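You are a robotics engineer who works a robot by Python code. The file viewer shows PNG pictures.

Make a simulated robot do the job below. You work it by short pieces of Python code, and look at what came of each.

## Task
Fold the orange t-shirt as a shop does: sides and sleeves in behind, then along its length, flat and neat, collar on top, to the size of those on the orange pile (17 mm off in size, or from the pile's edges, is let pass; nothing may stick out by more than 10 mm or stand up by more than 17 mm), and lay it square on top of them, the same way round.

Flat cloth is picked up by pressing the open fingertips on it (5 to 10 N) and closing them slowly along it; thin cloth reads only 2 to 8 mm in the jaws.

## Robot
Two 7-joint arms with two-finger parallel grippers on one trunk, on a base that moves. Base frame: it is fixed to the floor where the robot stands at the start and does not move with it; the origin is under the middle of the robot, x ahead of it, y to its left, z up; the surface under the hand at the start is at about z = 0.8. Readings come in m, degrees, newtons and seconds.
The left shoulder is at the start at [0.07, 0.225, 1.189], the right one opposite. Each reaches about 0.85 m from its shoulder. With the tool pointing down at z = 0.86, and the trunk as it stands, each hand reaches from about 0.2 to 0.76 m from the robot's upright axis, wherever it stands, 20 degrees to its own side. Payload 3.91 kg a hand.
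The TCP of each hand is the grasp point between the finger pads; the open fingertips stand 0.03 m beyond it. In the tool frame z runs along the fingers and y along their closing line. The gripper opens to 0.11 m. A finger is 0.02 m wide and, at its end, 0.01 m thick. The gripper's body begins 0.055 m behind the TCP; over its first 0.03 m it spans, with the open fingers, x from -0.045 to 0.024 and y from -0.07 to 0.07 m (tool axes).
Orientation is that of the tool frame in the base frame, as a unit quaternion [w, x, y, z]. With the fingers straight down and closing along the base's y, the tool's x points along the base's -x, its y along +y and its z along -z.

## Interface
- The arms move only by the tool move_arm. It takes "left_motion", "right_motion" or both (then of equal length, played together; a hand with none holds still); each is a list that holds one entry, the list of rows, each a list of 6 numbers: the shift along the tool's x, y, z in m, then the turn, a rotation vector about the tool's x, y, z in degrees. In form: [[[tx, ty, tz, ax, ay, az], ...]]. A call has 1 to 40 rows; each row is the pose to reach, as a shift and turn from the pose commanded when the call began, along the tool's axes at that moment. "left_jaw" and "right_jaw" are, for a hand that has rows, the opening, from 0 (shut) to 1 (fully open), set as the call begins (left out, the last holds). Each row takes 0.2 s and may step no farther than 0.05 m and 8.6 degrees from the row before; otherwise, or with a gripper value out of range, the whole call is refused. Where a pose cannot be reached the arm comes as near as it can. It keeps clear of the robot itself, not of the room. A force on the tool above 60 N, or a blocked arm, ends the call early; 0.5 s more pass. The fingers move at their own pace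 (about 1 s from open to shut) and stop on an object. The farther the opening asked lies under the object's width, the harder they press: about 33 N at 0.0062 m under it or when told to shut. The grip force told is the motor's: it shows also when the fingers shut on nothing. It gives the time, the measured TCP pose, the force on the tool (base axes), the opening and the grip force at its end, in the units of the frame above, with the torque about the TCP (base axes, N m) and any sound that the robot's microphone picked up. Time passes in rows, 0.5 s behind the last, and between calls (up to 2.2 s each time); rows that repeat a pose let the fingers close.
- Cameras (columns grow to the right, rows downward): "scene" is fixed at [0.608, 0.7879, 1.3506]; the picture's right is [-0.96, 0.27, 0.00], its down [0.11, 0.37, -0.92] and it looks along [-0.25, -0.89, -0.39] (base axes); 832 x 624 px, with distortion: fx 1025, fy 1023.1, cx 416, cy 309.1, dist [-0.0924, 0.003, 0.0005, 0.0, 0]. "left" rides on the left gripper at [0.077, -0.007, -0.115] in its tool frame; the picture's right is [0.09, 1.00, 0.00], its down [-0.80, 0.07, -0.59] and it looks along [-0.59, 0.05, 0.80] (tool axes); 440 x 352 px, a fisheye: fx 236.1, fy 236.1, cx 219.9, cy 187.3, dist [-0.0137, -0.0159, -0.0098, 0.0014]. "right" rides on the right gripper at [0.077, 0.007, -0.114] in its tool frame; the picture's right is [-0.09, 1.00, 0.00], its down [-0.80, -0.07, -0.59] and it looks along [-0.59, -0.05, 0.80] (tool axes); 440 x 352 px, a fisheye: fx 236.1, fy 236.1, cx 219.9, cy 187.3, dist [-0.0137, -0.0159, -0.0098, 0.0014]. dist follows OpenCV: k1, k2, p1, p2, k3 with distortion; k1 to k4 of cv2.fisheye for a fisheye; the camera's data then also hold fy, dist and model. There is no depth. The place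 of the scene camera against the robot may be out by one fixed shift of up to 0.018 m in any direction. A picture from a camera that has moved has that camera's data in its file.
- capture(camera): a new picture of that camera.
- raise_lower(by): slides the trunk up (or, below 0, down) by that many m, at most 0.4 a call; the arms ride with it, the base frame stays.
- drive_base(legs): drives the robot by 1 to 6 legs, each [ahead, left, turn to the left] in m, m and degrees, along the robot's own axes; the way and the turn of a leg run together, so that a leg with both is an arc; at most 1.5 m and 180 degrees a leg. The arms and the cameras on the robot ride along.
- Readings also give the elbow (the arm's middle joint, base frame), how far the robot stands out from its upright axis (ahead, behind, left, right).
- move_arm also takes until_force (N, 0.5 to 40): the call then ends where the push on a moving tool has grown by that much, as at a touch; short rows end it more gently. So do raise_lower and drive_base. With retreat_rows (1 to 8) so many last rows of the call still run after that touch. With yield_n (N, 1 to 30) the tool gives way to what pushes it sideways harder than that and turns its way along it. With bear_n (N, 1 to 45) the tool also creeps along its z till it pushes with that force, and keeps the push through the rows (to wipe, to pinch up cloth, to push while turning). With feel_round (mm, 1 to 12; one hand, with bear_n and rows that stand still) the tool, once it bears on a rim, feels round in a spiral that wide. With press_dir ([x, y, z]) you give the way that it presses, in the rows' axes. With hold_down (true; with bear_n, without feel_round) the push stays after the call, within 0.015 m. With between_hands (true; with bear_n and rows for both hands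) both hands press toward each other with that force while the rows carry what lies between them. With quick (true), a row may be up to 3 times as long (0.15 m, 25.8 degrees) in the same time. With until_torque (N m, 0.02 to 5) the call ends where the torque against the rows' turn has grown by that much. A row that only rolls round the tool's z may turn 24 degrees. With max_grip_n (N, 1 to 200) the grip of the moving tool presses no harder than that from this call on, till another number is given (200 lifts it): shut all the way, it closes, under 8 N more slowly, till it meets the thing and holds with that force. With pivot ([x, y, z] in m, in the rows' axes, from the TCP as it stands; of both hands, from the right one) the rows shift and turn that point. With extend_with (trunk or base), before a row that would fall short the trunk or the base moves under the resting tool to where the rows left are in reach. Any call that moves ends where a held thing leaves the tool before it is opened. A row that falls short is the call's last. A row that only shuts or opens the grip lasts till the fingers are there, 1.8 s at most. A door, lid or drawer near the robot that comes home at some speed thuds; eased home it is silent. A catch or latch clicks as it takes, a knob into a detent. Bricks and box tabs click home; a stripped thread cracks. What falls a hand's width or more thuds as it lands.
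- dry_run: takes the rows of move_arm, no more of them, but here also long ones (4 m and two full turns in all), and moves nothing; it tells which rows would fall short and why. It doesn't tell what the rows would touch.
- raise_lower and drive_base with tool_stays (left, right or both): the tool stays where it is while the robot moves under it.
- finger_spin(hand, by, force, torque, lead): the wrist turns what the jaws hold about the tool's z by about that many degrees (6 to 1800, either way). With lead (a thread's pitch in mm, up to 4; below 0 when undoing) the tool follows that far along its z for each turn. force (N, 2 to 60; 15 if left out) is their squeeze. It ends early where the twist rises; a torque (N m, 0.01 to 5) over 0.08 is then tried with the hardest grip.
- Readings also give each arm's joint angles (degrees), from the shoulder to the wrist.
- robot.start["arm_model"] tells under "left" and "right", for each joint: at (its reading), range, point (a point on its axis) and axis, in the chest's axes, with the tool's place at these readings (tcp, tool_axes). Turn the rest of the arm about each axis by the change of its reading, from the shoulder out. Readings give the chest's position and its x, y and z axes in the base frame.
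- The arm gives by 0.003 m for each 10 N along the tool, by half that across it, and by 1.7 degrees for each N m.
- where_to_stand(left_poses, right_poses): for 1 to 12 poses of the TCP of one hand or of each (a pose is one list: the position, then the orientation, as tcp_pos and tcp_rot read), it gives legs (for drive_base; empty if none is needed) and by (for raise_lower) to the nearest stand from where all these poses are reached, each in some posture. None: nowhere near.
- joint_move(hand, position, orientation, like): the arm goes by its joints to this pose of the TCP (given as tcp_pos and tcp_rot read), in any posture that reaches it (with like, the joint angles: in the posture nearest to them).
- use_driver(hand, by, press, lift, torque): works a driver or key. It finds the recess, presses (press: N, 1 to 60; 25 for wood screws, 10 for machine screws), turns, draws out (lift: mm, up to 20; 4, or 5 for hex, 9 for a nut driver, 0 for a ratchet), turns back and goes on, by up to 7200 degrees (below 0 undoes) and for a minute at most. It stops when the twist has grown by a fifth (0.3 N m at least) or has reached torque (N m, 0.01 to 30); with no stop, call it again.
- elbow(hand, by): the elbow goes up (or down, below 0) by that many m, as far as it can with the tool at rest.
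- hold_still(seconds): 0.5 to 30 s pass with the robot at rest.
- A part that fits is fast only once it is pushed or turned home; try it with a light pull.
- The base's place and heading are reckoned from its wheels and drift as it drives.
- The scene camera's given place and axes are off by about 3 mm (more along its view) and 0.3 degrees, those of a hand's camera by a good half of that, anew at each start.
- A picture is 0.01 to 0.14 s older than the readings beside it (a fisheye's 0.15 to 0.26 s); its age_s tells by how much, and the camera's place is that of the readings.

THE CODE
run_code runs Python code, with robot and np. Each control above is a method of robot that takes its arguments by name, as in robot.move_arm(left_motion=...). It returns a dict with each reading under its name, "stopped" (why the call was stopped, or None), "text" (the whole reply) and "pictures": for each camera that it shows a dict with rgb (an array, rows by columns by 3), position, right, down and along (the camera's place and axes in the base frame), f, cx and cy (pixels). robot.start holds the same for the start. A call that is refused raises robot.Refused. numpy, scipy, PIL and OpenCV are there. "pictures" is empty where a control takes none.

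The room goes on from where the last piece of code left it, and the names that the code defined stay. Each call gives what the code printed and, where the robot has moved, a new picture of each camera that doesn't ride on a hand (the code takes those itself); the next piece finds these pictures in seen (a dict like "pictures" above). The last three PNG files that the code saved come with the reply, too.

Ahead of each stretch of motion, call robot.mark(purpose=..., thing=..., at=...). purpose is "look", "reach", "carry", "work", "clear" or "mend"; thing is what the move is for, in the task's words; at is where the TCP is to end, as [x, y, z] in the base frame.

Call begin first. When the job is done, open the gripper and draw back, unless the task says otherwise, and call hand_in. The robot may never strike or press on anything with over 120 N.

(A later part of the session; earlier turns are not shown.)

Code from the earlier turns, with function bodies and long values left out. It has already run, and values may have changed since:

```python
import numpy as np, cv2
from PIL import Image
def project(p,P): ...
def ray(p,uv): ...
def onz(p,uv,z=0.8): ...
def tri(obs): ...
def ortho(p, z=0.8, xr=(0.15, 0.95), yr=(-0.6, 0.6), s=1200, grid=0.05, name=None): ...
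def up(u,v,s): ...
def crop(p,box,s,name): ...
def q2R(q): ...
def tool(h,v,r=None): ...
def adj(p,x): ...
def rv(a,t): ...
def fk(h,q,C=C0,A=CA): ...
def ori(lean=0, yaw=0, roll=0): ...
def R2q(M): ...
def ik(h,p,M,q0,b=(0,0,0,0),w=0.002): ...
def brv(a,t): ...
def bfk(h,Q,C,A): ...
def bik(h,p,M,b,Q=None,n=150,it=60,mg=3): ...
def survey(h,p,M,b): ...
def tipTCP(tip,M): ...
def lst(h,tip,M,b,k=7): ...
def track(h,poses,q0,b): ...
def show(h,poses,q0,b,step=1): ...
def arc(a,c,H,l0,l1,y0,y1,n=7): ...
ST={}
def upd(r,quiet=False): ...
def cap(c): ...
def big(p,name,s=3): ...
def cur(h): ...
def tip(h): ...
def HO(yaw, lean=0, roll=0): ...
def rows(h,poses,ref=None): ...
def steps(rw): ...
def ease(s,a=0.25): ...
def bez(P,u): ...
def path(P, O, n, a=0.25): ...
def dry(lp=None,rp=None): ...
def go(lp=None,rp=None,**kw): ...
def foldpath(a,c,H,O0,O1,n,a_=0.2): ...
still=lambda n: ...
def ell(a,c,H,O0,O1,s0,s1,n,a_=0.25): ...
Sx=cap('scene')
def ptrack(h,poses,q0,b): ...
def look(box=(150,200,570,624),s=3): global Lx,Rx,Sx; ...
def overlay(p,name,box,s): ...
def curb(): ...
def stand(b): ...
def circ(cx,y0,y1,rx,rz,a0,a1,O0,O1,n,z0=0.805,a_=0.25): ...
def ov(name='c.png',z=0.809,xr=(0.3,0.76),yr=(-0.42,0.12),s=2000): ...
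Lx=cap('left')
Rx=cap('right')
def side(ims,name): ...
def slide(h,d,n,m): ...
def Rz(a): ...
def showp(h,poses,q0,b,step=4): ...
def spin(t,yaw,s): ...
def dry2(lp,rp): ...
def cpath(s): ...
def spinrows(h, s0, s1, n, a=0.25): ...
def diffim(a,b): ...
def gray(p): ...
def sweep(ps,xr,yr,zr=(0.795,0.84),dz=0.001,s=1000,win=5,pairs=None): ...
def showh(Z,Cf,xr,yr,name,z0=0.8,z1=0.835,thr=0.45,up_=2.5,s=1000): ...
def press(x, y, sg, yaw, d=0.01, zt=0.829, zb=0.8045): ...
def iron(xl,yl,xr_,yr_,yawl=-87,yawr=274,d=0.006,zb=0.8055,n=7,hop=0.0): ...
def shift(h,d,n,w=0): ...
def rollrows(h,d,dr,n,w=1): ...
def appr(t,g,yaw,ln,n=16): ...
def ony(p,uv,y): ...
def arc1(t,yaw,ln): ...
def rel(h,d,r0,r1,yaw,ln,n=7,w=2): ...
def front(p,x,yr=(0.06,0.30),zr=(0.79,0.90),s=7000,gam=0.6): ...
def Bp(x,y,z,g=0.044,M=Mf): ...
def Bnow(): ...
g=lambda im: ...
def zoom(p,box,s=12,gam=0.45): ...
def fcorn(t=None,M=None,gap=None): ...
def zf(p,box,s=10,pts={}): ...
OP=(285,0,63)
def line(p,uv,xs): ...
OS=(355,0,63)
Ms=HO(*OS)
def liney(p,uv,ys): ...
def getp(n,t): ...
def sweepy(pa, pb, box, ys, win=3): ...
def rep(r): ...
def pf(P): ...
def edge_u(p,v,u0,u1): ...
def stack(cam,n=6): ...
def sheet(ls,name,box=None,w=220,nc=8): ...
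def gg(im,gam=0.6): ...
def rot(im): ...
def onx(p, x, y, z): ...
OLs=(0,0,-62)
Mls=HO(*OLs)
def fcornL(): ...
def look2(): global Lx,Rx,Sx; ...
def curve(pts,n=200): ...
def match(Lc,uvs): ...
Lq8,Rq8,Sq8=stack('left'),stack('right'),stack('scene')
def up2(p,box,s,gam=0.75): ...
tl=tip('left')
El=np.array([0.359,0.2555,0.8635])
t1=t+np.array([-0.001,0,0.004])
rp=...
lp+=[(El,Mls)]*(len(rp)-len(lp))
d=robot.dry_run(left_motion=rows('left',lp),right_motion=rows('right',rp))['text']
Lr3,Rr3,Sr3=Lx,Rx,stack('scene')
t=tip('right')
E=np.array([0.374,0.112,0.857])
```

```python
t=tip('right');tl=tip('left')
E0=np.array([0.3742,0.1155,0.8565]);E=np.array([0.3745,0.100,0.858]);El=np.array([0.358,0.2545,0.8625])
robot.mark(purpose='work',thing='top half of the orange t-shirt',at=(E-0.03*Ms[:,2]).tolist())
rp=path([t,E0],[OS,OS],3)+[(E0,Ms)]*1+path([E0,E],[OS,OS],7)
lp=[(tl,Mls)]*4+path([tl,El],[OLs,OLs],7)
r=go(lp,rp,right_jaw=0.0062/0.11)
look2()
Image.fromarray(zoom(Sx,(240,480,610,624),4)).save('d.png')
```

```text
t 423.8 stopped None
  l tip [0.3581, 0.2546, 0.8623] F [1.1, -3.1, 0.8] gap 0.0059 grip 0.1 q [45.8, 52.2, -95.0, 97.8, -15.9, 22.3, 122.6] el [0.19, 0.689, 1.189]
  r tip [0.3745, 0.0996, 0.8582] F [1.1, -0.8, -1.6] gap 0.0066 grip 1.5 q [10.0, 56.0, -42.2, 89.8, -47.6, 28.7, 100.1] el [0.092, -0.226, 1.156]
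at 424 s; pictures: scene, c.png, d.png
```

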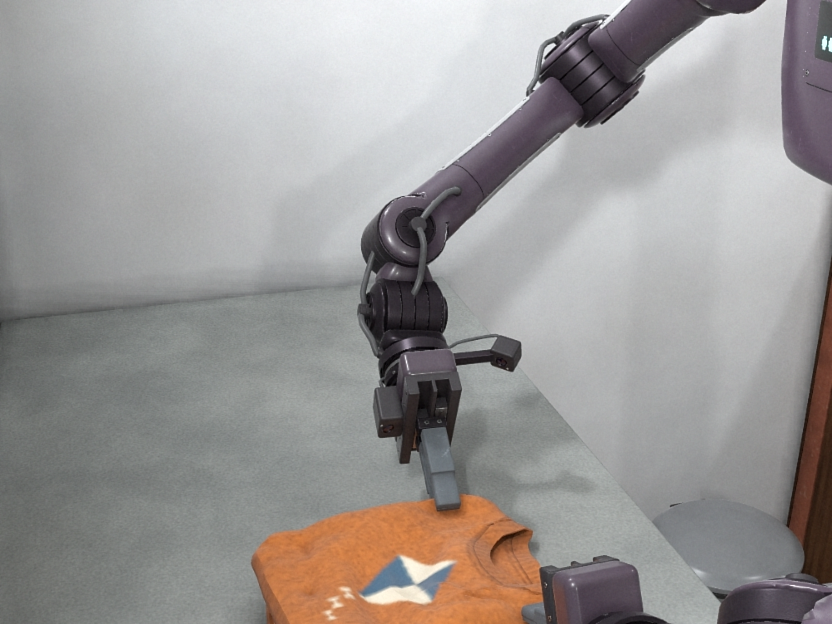

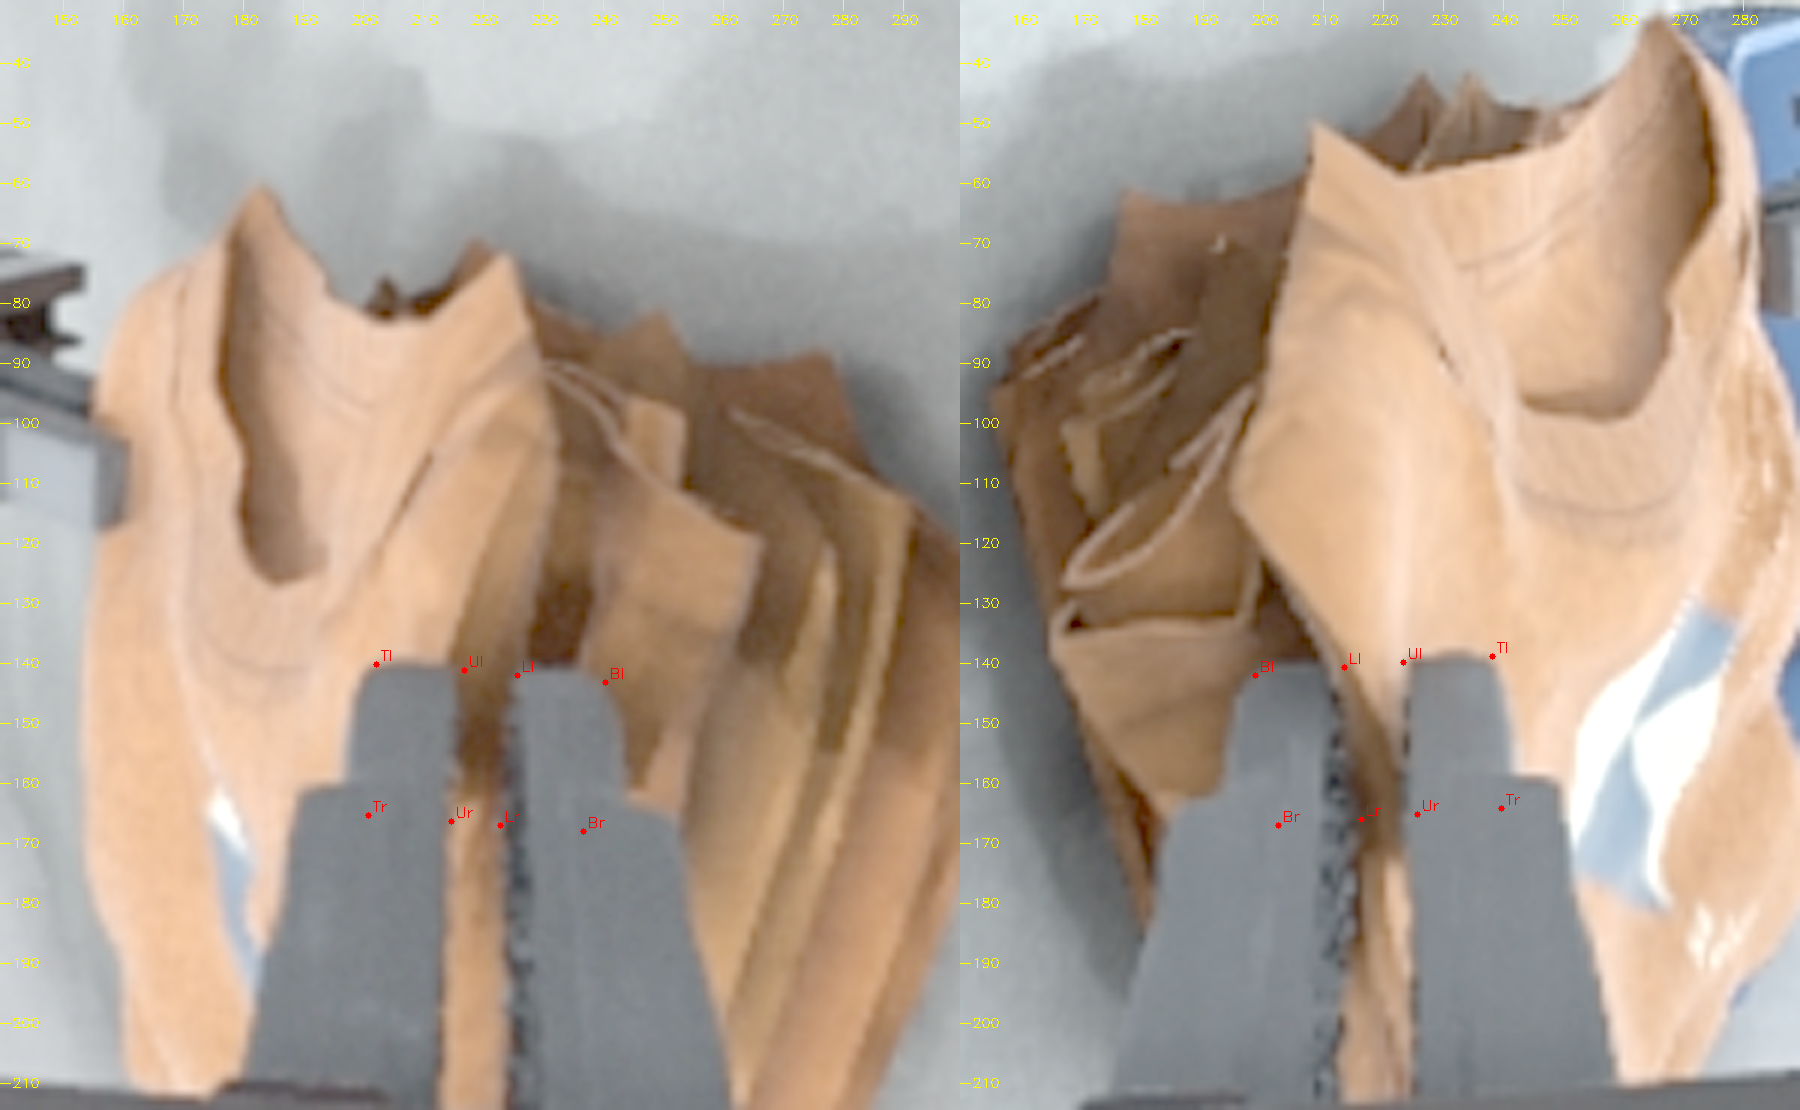

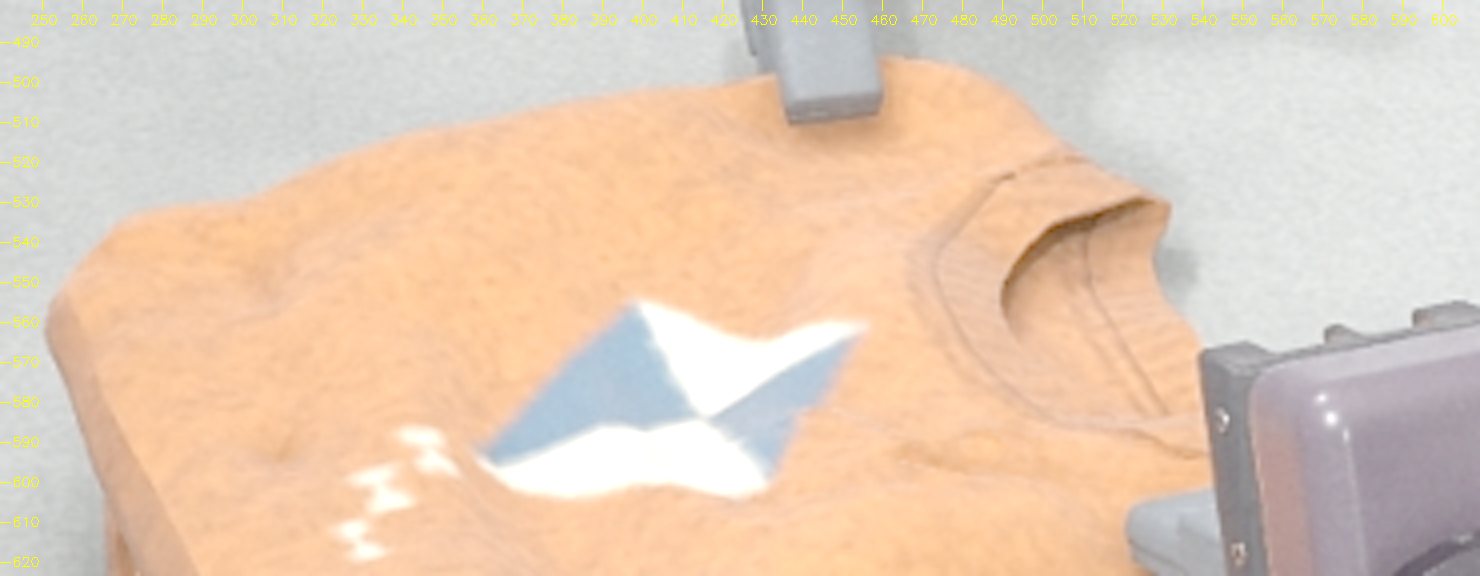

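```python
Lr4,Rr4,Sr4=stack('left'),stack('right'),stack('scene')
print('collar R',tri([(Lx,(183,60)),(Rx,(208.5,49.5)),(Sx,(532,530.5))]))
print('collar L',tri([(Lx,(223.3,71.5)),(Rx,(265.5,32))]))
print('L corner',liney(Lx,(232.5,104),[0.248,0.252,0.256]))
print('L under',liney(Lx,(228,135),[0.245,0.25,0.255]))
print('L hem',liney(Lx,(266.5,119),[0.262,0.265,0.268]))
print('R hem',liney(Rx,(164.5,134),[0.0835,0.088,0.092]))
print('R corner',liney(Rx,(194.5,112),[0.084,0.088,0.092]))
for uv in [(281,60),(284,85),(289,105),(291,120),(287,142),(290,160)]: print(uv,liney(Rx,uv,[0.22,0.24,0.25]))
Image.fromarray(np.hstack([zoom(Lr4,(180,60,290,200),8),zoom(Rr4,(145,70,235,210),8)])).save('c.png')
Image.fromarray(zoom(Rr4,(235,20,310,210),6)).save('d.png')
```

```text
collar R (array([0.30757338, 0.1259076 , 0.84584286]), [0.0004, 0.0008, 0.0011])
collar L (array([0.3036312 , 0.23440545, 0.85487313]), [0.0001, 0.0001])
L corner [[0.3239, 0.248, 0.8529], [0.3225, 0.252, 0.8554], [0.3212, 0.256, 0.858]]
L under [[0.3486, 0.245, 0.8517], [0.3461, 0.25, 0.8548], [0.3435, 0.255, 0.858]]
L hem [[0.3309, 0.262, 0.833], [0.3296, 0.265, 0.8357], [0.3283, 0.268, 0.8383]]
R hem [[0.3535, 0.0835, 0.8281], [0.3564, 0.088, 0.8236], [0.359, 0.092, 0.8196]]
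R corner [[0.3365, 0.084, 0.8553], [0.3385, 0.088, 0.8524], [0.3404, 0.092, 0.8495]]
(281, 60) [[0.3328, 0.22, 0.8732], [0.3367, 0.24, 0.8684], [0.3386, 0.25, 0.866]]
(284, 85) [[0.3603, 0.22, 0.8754], [0.3665, 0.24, 0.8708], [0.3696, 0.25, 0.8685]]
(289, 105) [[0.3828, 0.22, 0.8806], [0.3909, 0.24, 0.8765], [0.3949, 0.25, 0.8744]]
(291, 120) [[0.4007, 0.22, 0.8831], [0.4103, 0.24, 0.8792], [0.415, 0.25, 0.8772]]
(287, 142) [[0.4301, 0.22, 0.8791], [0.4422, 0.24, 0.8748], [0.4482, 0.25, 0.8727]]
(290, 160) [[0.4551, 0.22, 0.8838], [0.4692, 0.24, 0.88], [0.4762, 0.25, 0.878]]
at 424 s; pictures: c.png, d.png
```

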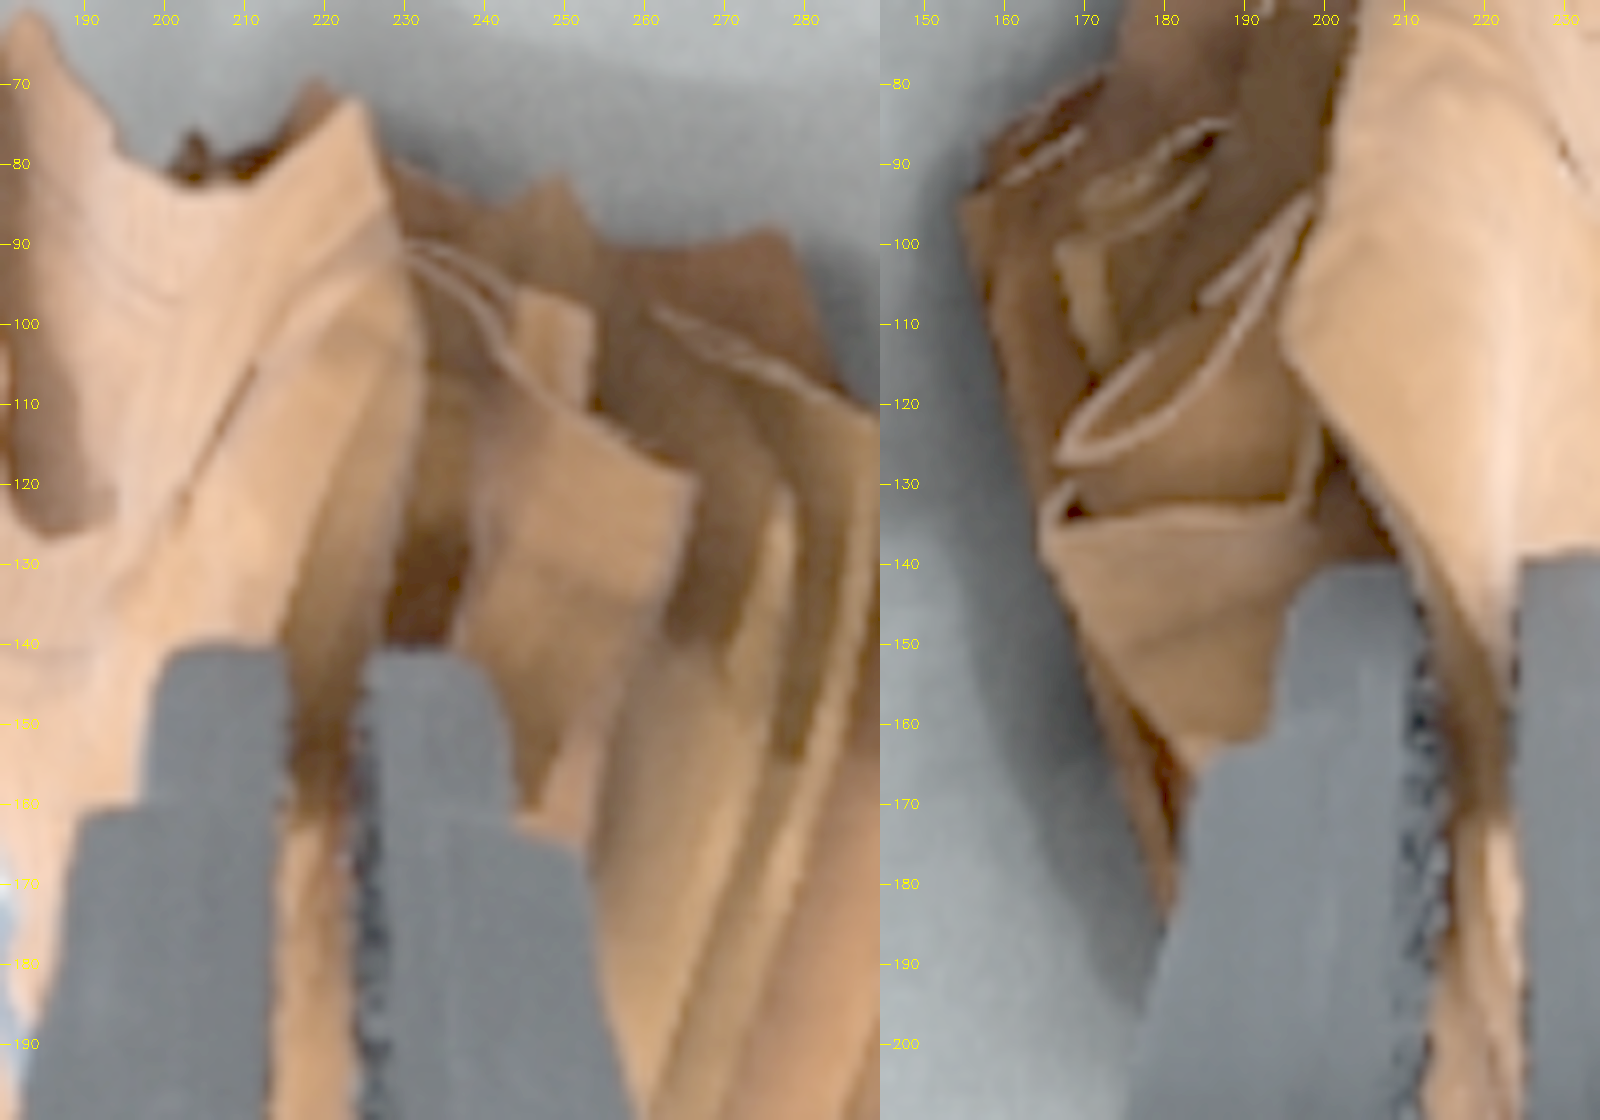

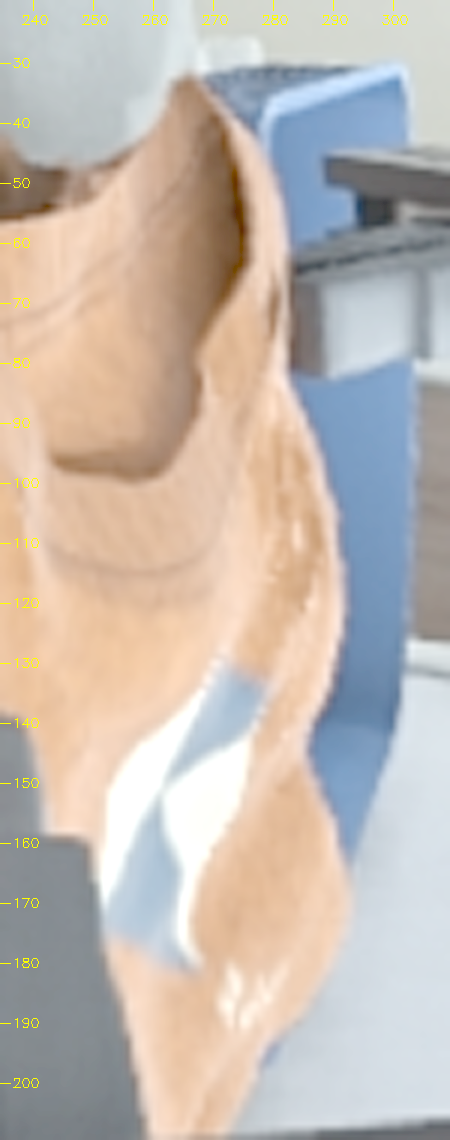

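```python
look2()
print(cur('left'),cur('right'),tip('left'),tip('right'))
```

```text
(array([0.3581, 0.2812, 0.8763]), array([[-9.99990000e-01, -4.45786626e-03,  3.55989320e-04],
       [-2.38992830e-03,  4.65430037e-01, -8.85081448e-01],
       [ 3.77988660e-03, -8.85073448e-01, -4.65436037e-01]])) (array([0.3722, 0.073 , 0.8718]), array([[-9.96205085e-01,  3.90248389e-02,  7.77977498e-02],
       [ 8.70351080e-02,  4.52450599e-01,  8.87532166e-01],
       [-5.63838742e-04,  8.90935193e-01, -4.54130119e-01]])) [0.35811068 0.25464756 0.86233692] [0.37453393 0.09962596 0.8581761 ]
at 424 s; pictures: c.png
```

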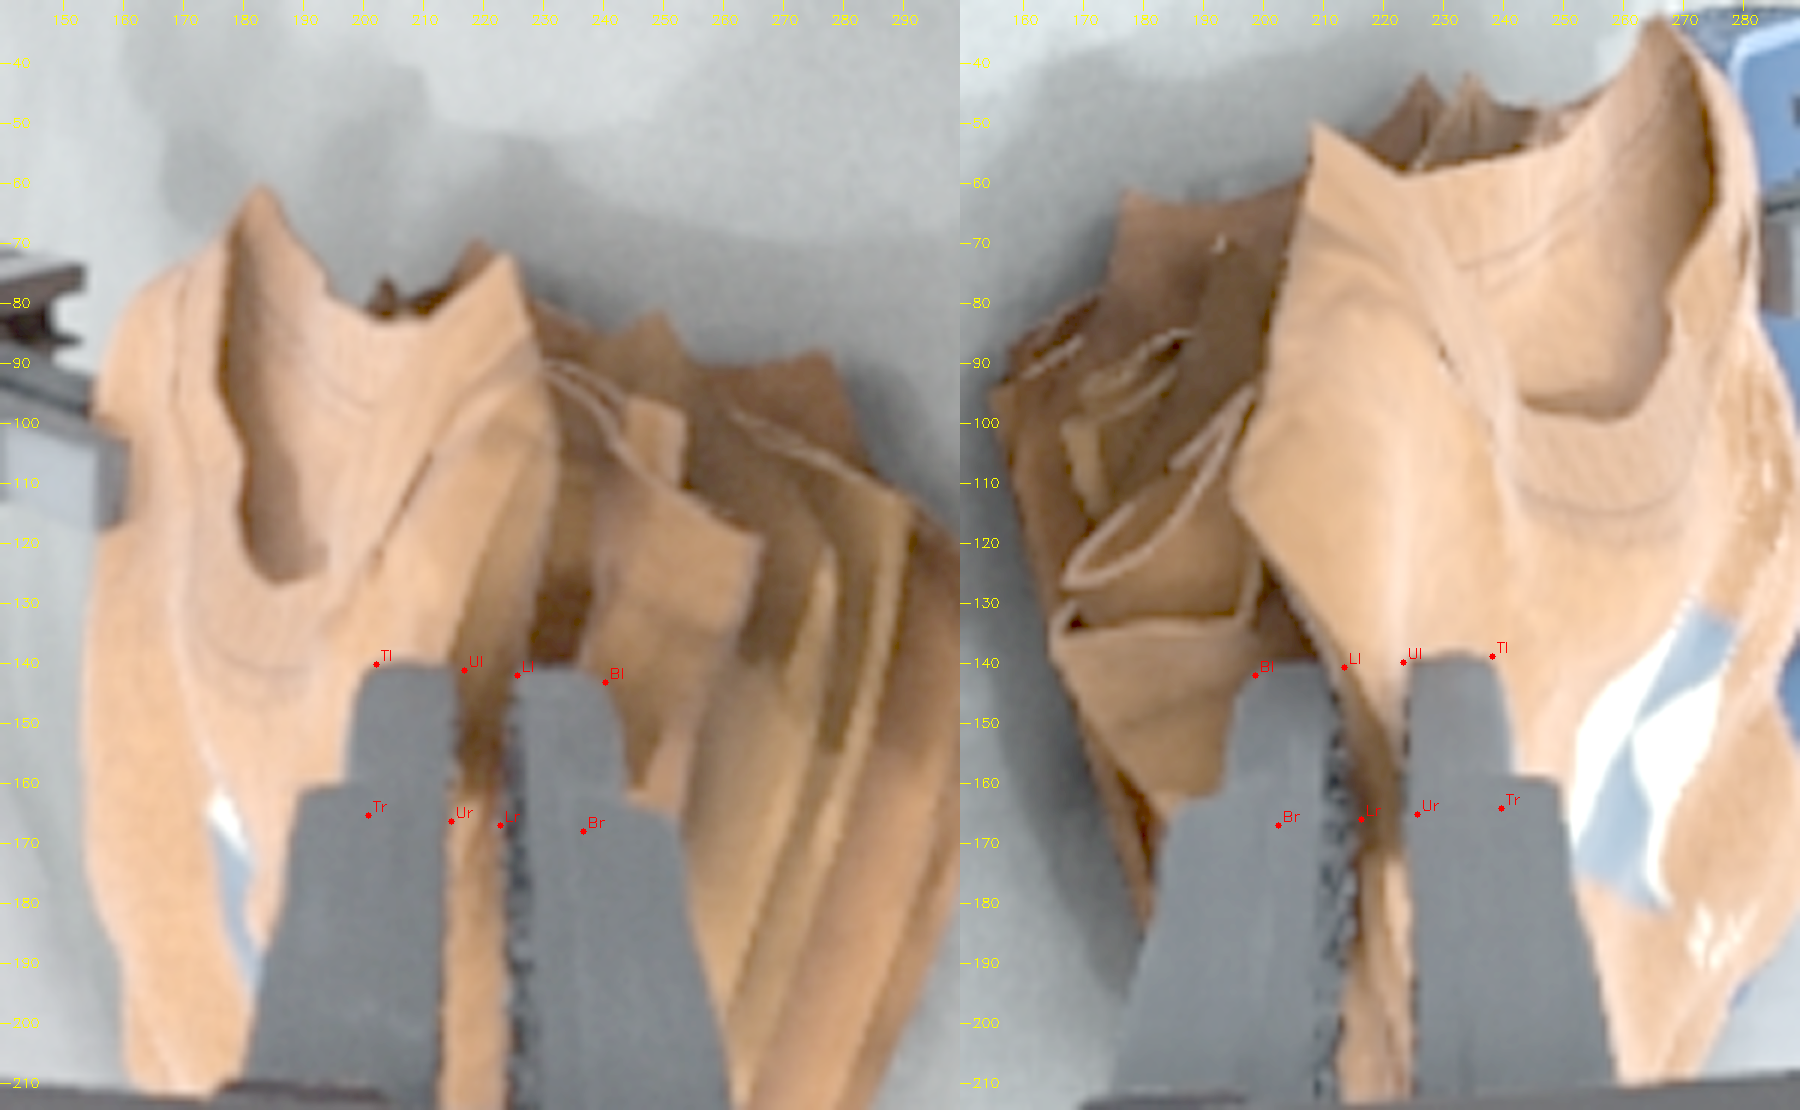

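```python
Image.fromarray(np.hstack([cv2.resize(p['rgb'],None,fx=2,fy=2,interpolation=cv2.INTER_CUBIC) for p in(Lx,Rx)])).save('a.png')
Sx=stack('scene',4)
Image.fromarray(Sx['rgb']).save('s.png')
crop(Sx,(330,380,760,624),4,'b.png')
print(ST.keys())
```

```text
dict_keys(['stopped', 't', 'left_tcp_pos', 'left_tcp_rot', 'left_contact_force', 'left_ft_torque', 'left_finger_gap', 'left_grasp_force', 'left_joint angles', 'left_elbow', 'right_tcp_pos', 'right_tcp_rot', 'right_contact_force', 'right_ft_torque', 'right_finger_gap', 'right_grasp_force', 'right_joint angles', 'right_elbow', 'trunk travel left (down, up)', 'robot x, y, heading', 'stands out', 'chest position', 'chest axes', 'arm_model', "left joints allow a turn about the tool's z of", "right joints allow a turn about the tool's z of", 'left_mean force', 'right_mean force', 'stops so far', 'stopped in leg 1', 'right_still pressing with'])
at 424 s; pictures: a.png, s.png, b.png
```

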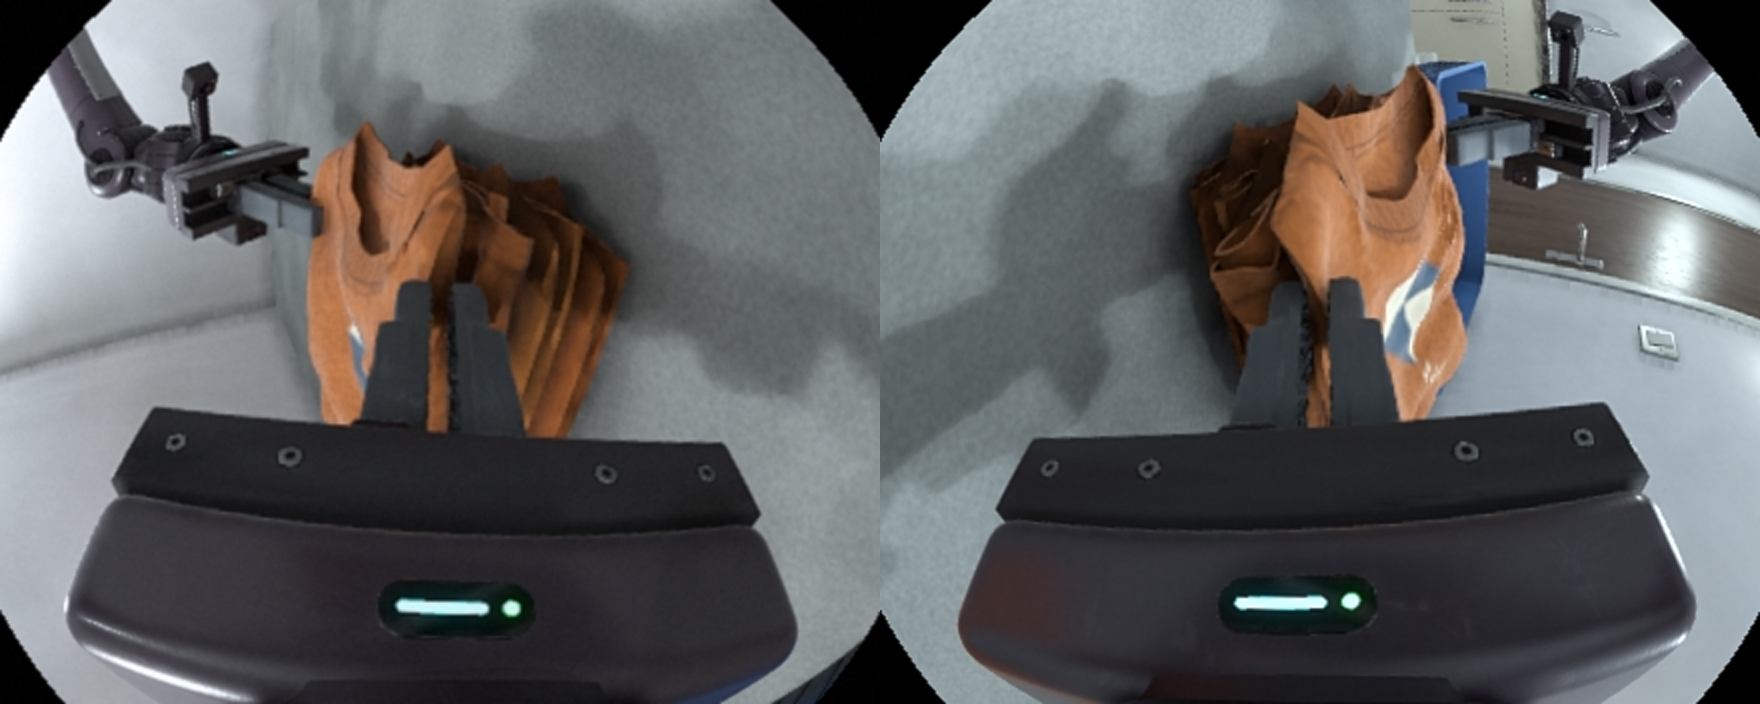

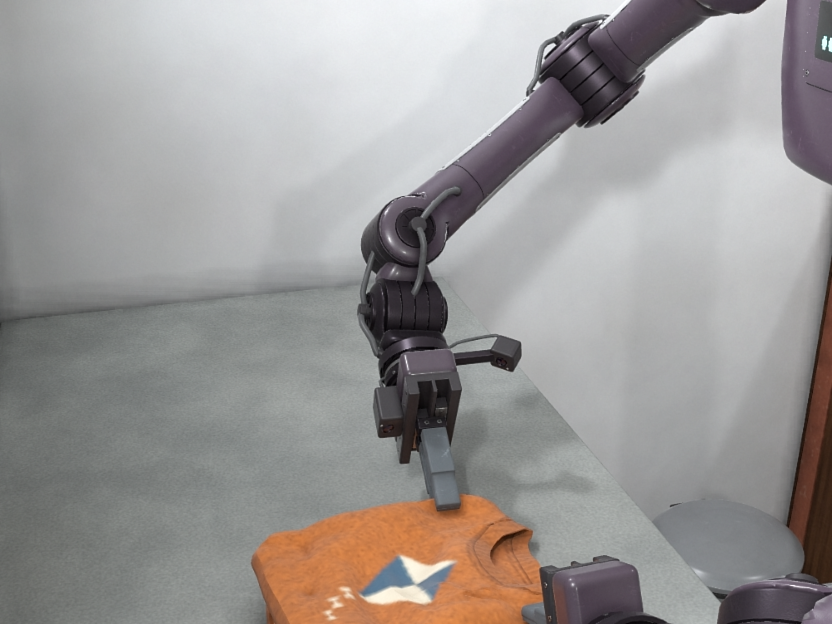

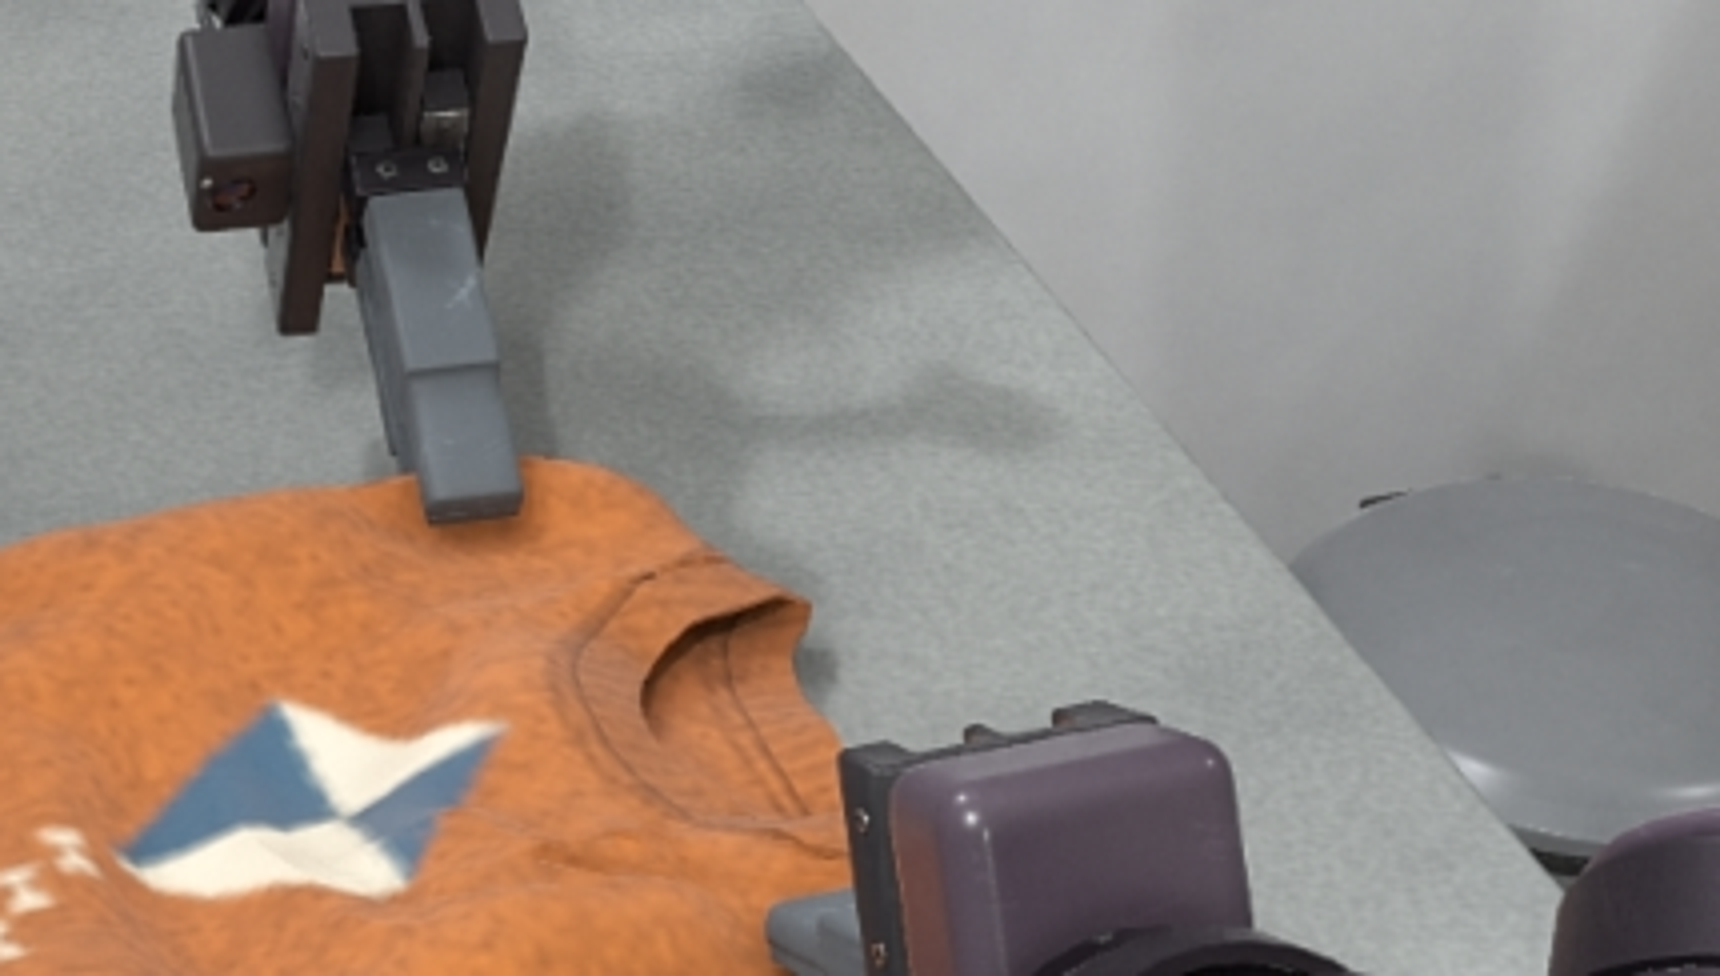

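```python
yl=Mls[:,1];print(yl,Mls[:,2])
def cL(y,z,gap,x=0.358): return np.array([x,y,z])-yl*gap/2
gp=0.026
Ls=[(0.2585,0.8555),(0.2585,0.8550),(0.2560,0.8528),(0.2520,0.8510),(0.2475,0.8502),(0.2435,0.8500)]
lp=[(cL(y,z,gp),Mls) for y,z in Ls]
print(robot.dry_run(left_motion=rows('left',lp))['text'])
robot.mark(purpose='mend',thing="orange t-shirt's left shoulder fold",at=tipTCP(*lp[-1]).round(4).tolist())
r=go(lp,None,left_jaw=gp/0.11)
look2()
```

```text
[ 0.          0.46947156 -0.88294759] [ 0.         -0.88294759 -0.46947156]
every row is in reach
t 425.8 stopped None
  l tip [0.358, 0.2372, 0.8612] F [-0.1, -0.8, -0.7] gap 0.0259 grip 0.0 q [45.8, 49.7, -94.7, 97.4, -16.6, 20.2, 122.9] el [0.197, 0.681, 1.182]
  r tip [0.3744, 0.0999, 0.8582] F [1.1, -1.2, -1.7] gap 0.0066 grip 1.6 q [9.9, 55.9, -42.2, 89.8, -47.6, 28.7, 100.1] el [0.092, -0.226, 1.156]
at 426 s; pictures: scene, c.png
```

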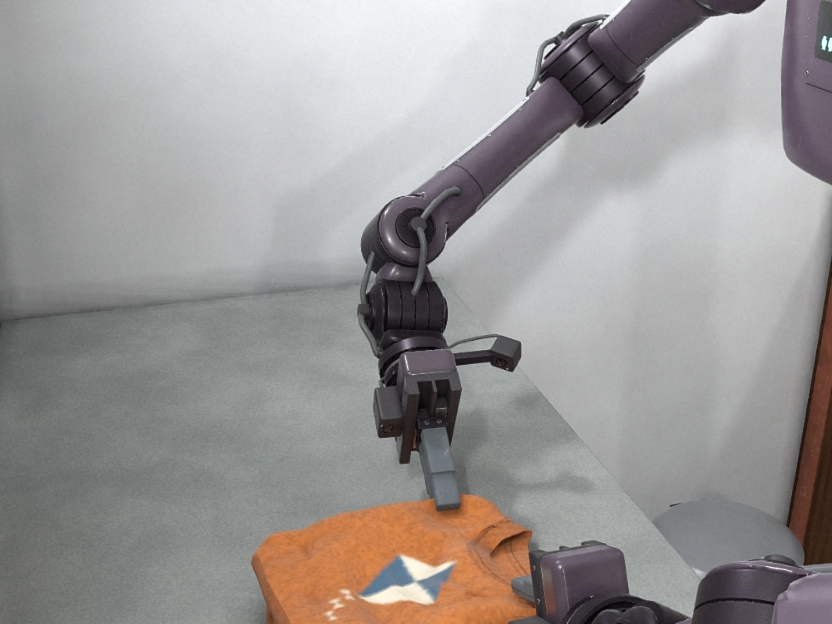

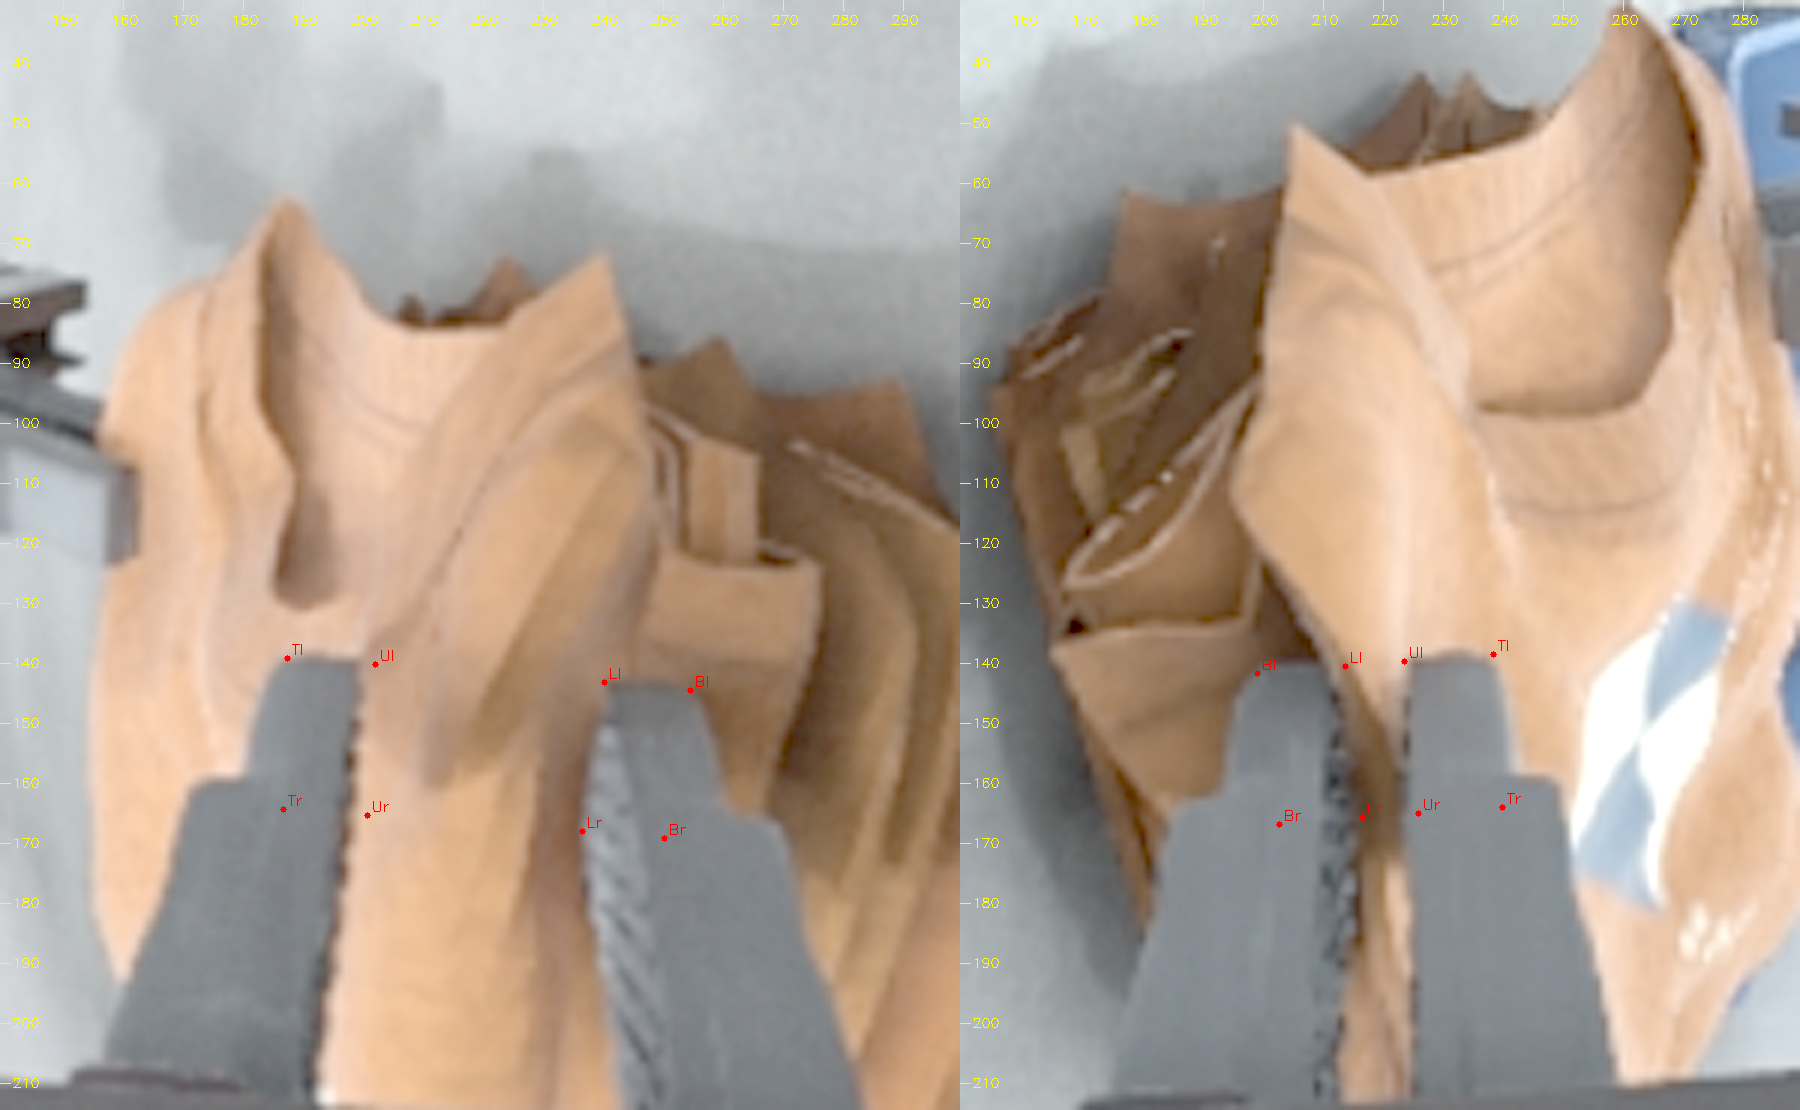

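```python
Lx=stack('left',8);Rx=stack('right',6)
def zc(p,box,s=12,pts={},lo=1,hi=99.5):
    x0,y0,x1,y1=box
    a=p['rgb'][y0:y1,x0:x1,0].astype(np.float32);a=np.log(a+5)
    b=cv2.resize(a,None,fx=s,fy=s,interpolation=cv2.INTER_CUBIC)
    b=(b-cv2.GaussianBlur(b,(0,0),s*7)*0.75)
    l,h=np.percentile(b,[lo,hi]);im=np.repeat(np.clip((b-l)/(h-l)*255,0,255).astype(np.uint8)[...,None],3,2).copy()
    for u in range((x0//10+1)*10,x1,10):
        c=int((u-x0+0.5)*s);cv2.line(im,(c,0),(c,10),(255,255,0),1);cv2.putText(im,str(u),(c-12,24),0,0.45,(255,255,0),1)
    for v in range((y0//10+1)*10,y1,10):
        c=int((v-y0+0.5)*s);cv2.line(im,(0,c),(10,c),(255,255,0),1);cv2.putText(im,str(v),(12,c+4),0,0.45,(255,255,0),1)
    return im
Image.fromarray(np.hstack([zf(Lx,(185,60,295,215),8,fcornL()),zc(Lx,(185,60,295,215),8)])).save('a.png')
Sx=stack('scene',4);crop(Sx,(380,480,620,624),6,'b.png')
print('collar L',tri([(Lx,(240,72)),(Rx,(261,29))]))
print('collar R',tri([(Lx,(187,63)),(Rx,(205,50))]))
print(Lx['position'],Rx['position'])
```

```text
collar L (array([0.30044417, 0.23391091, 0.85057971]), [0.0003, 0.0003])
collar R (array([0.30736959, 0.1245401 , 0.84451038]), [0.0006, 0.0006])
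[0.2809 0.3621 0.9358] [ 0.2869 -0.0184  0.9298]
at 426 s; pictures: a.png, b.png
```

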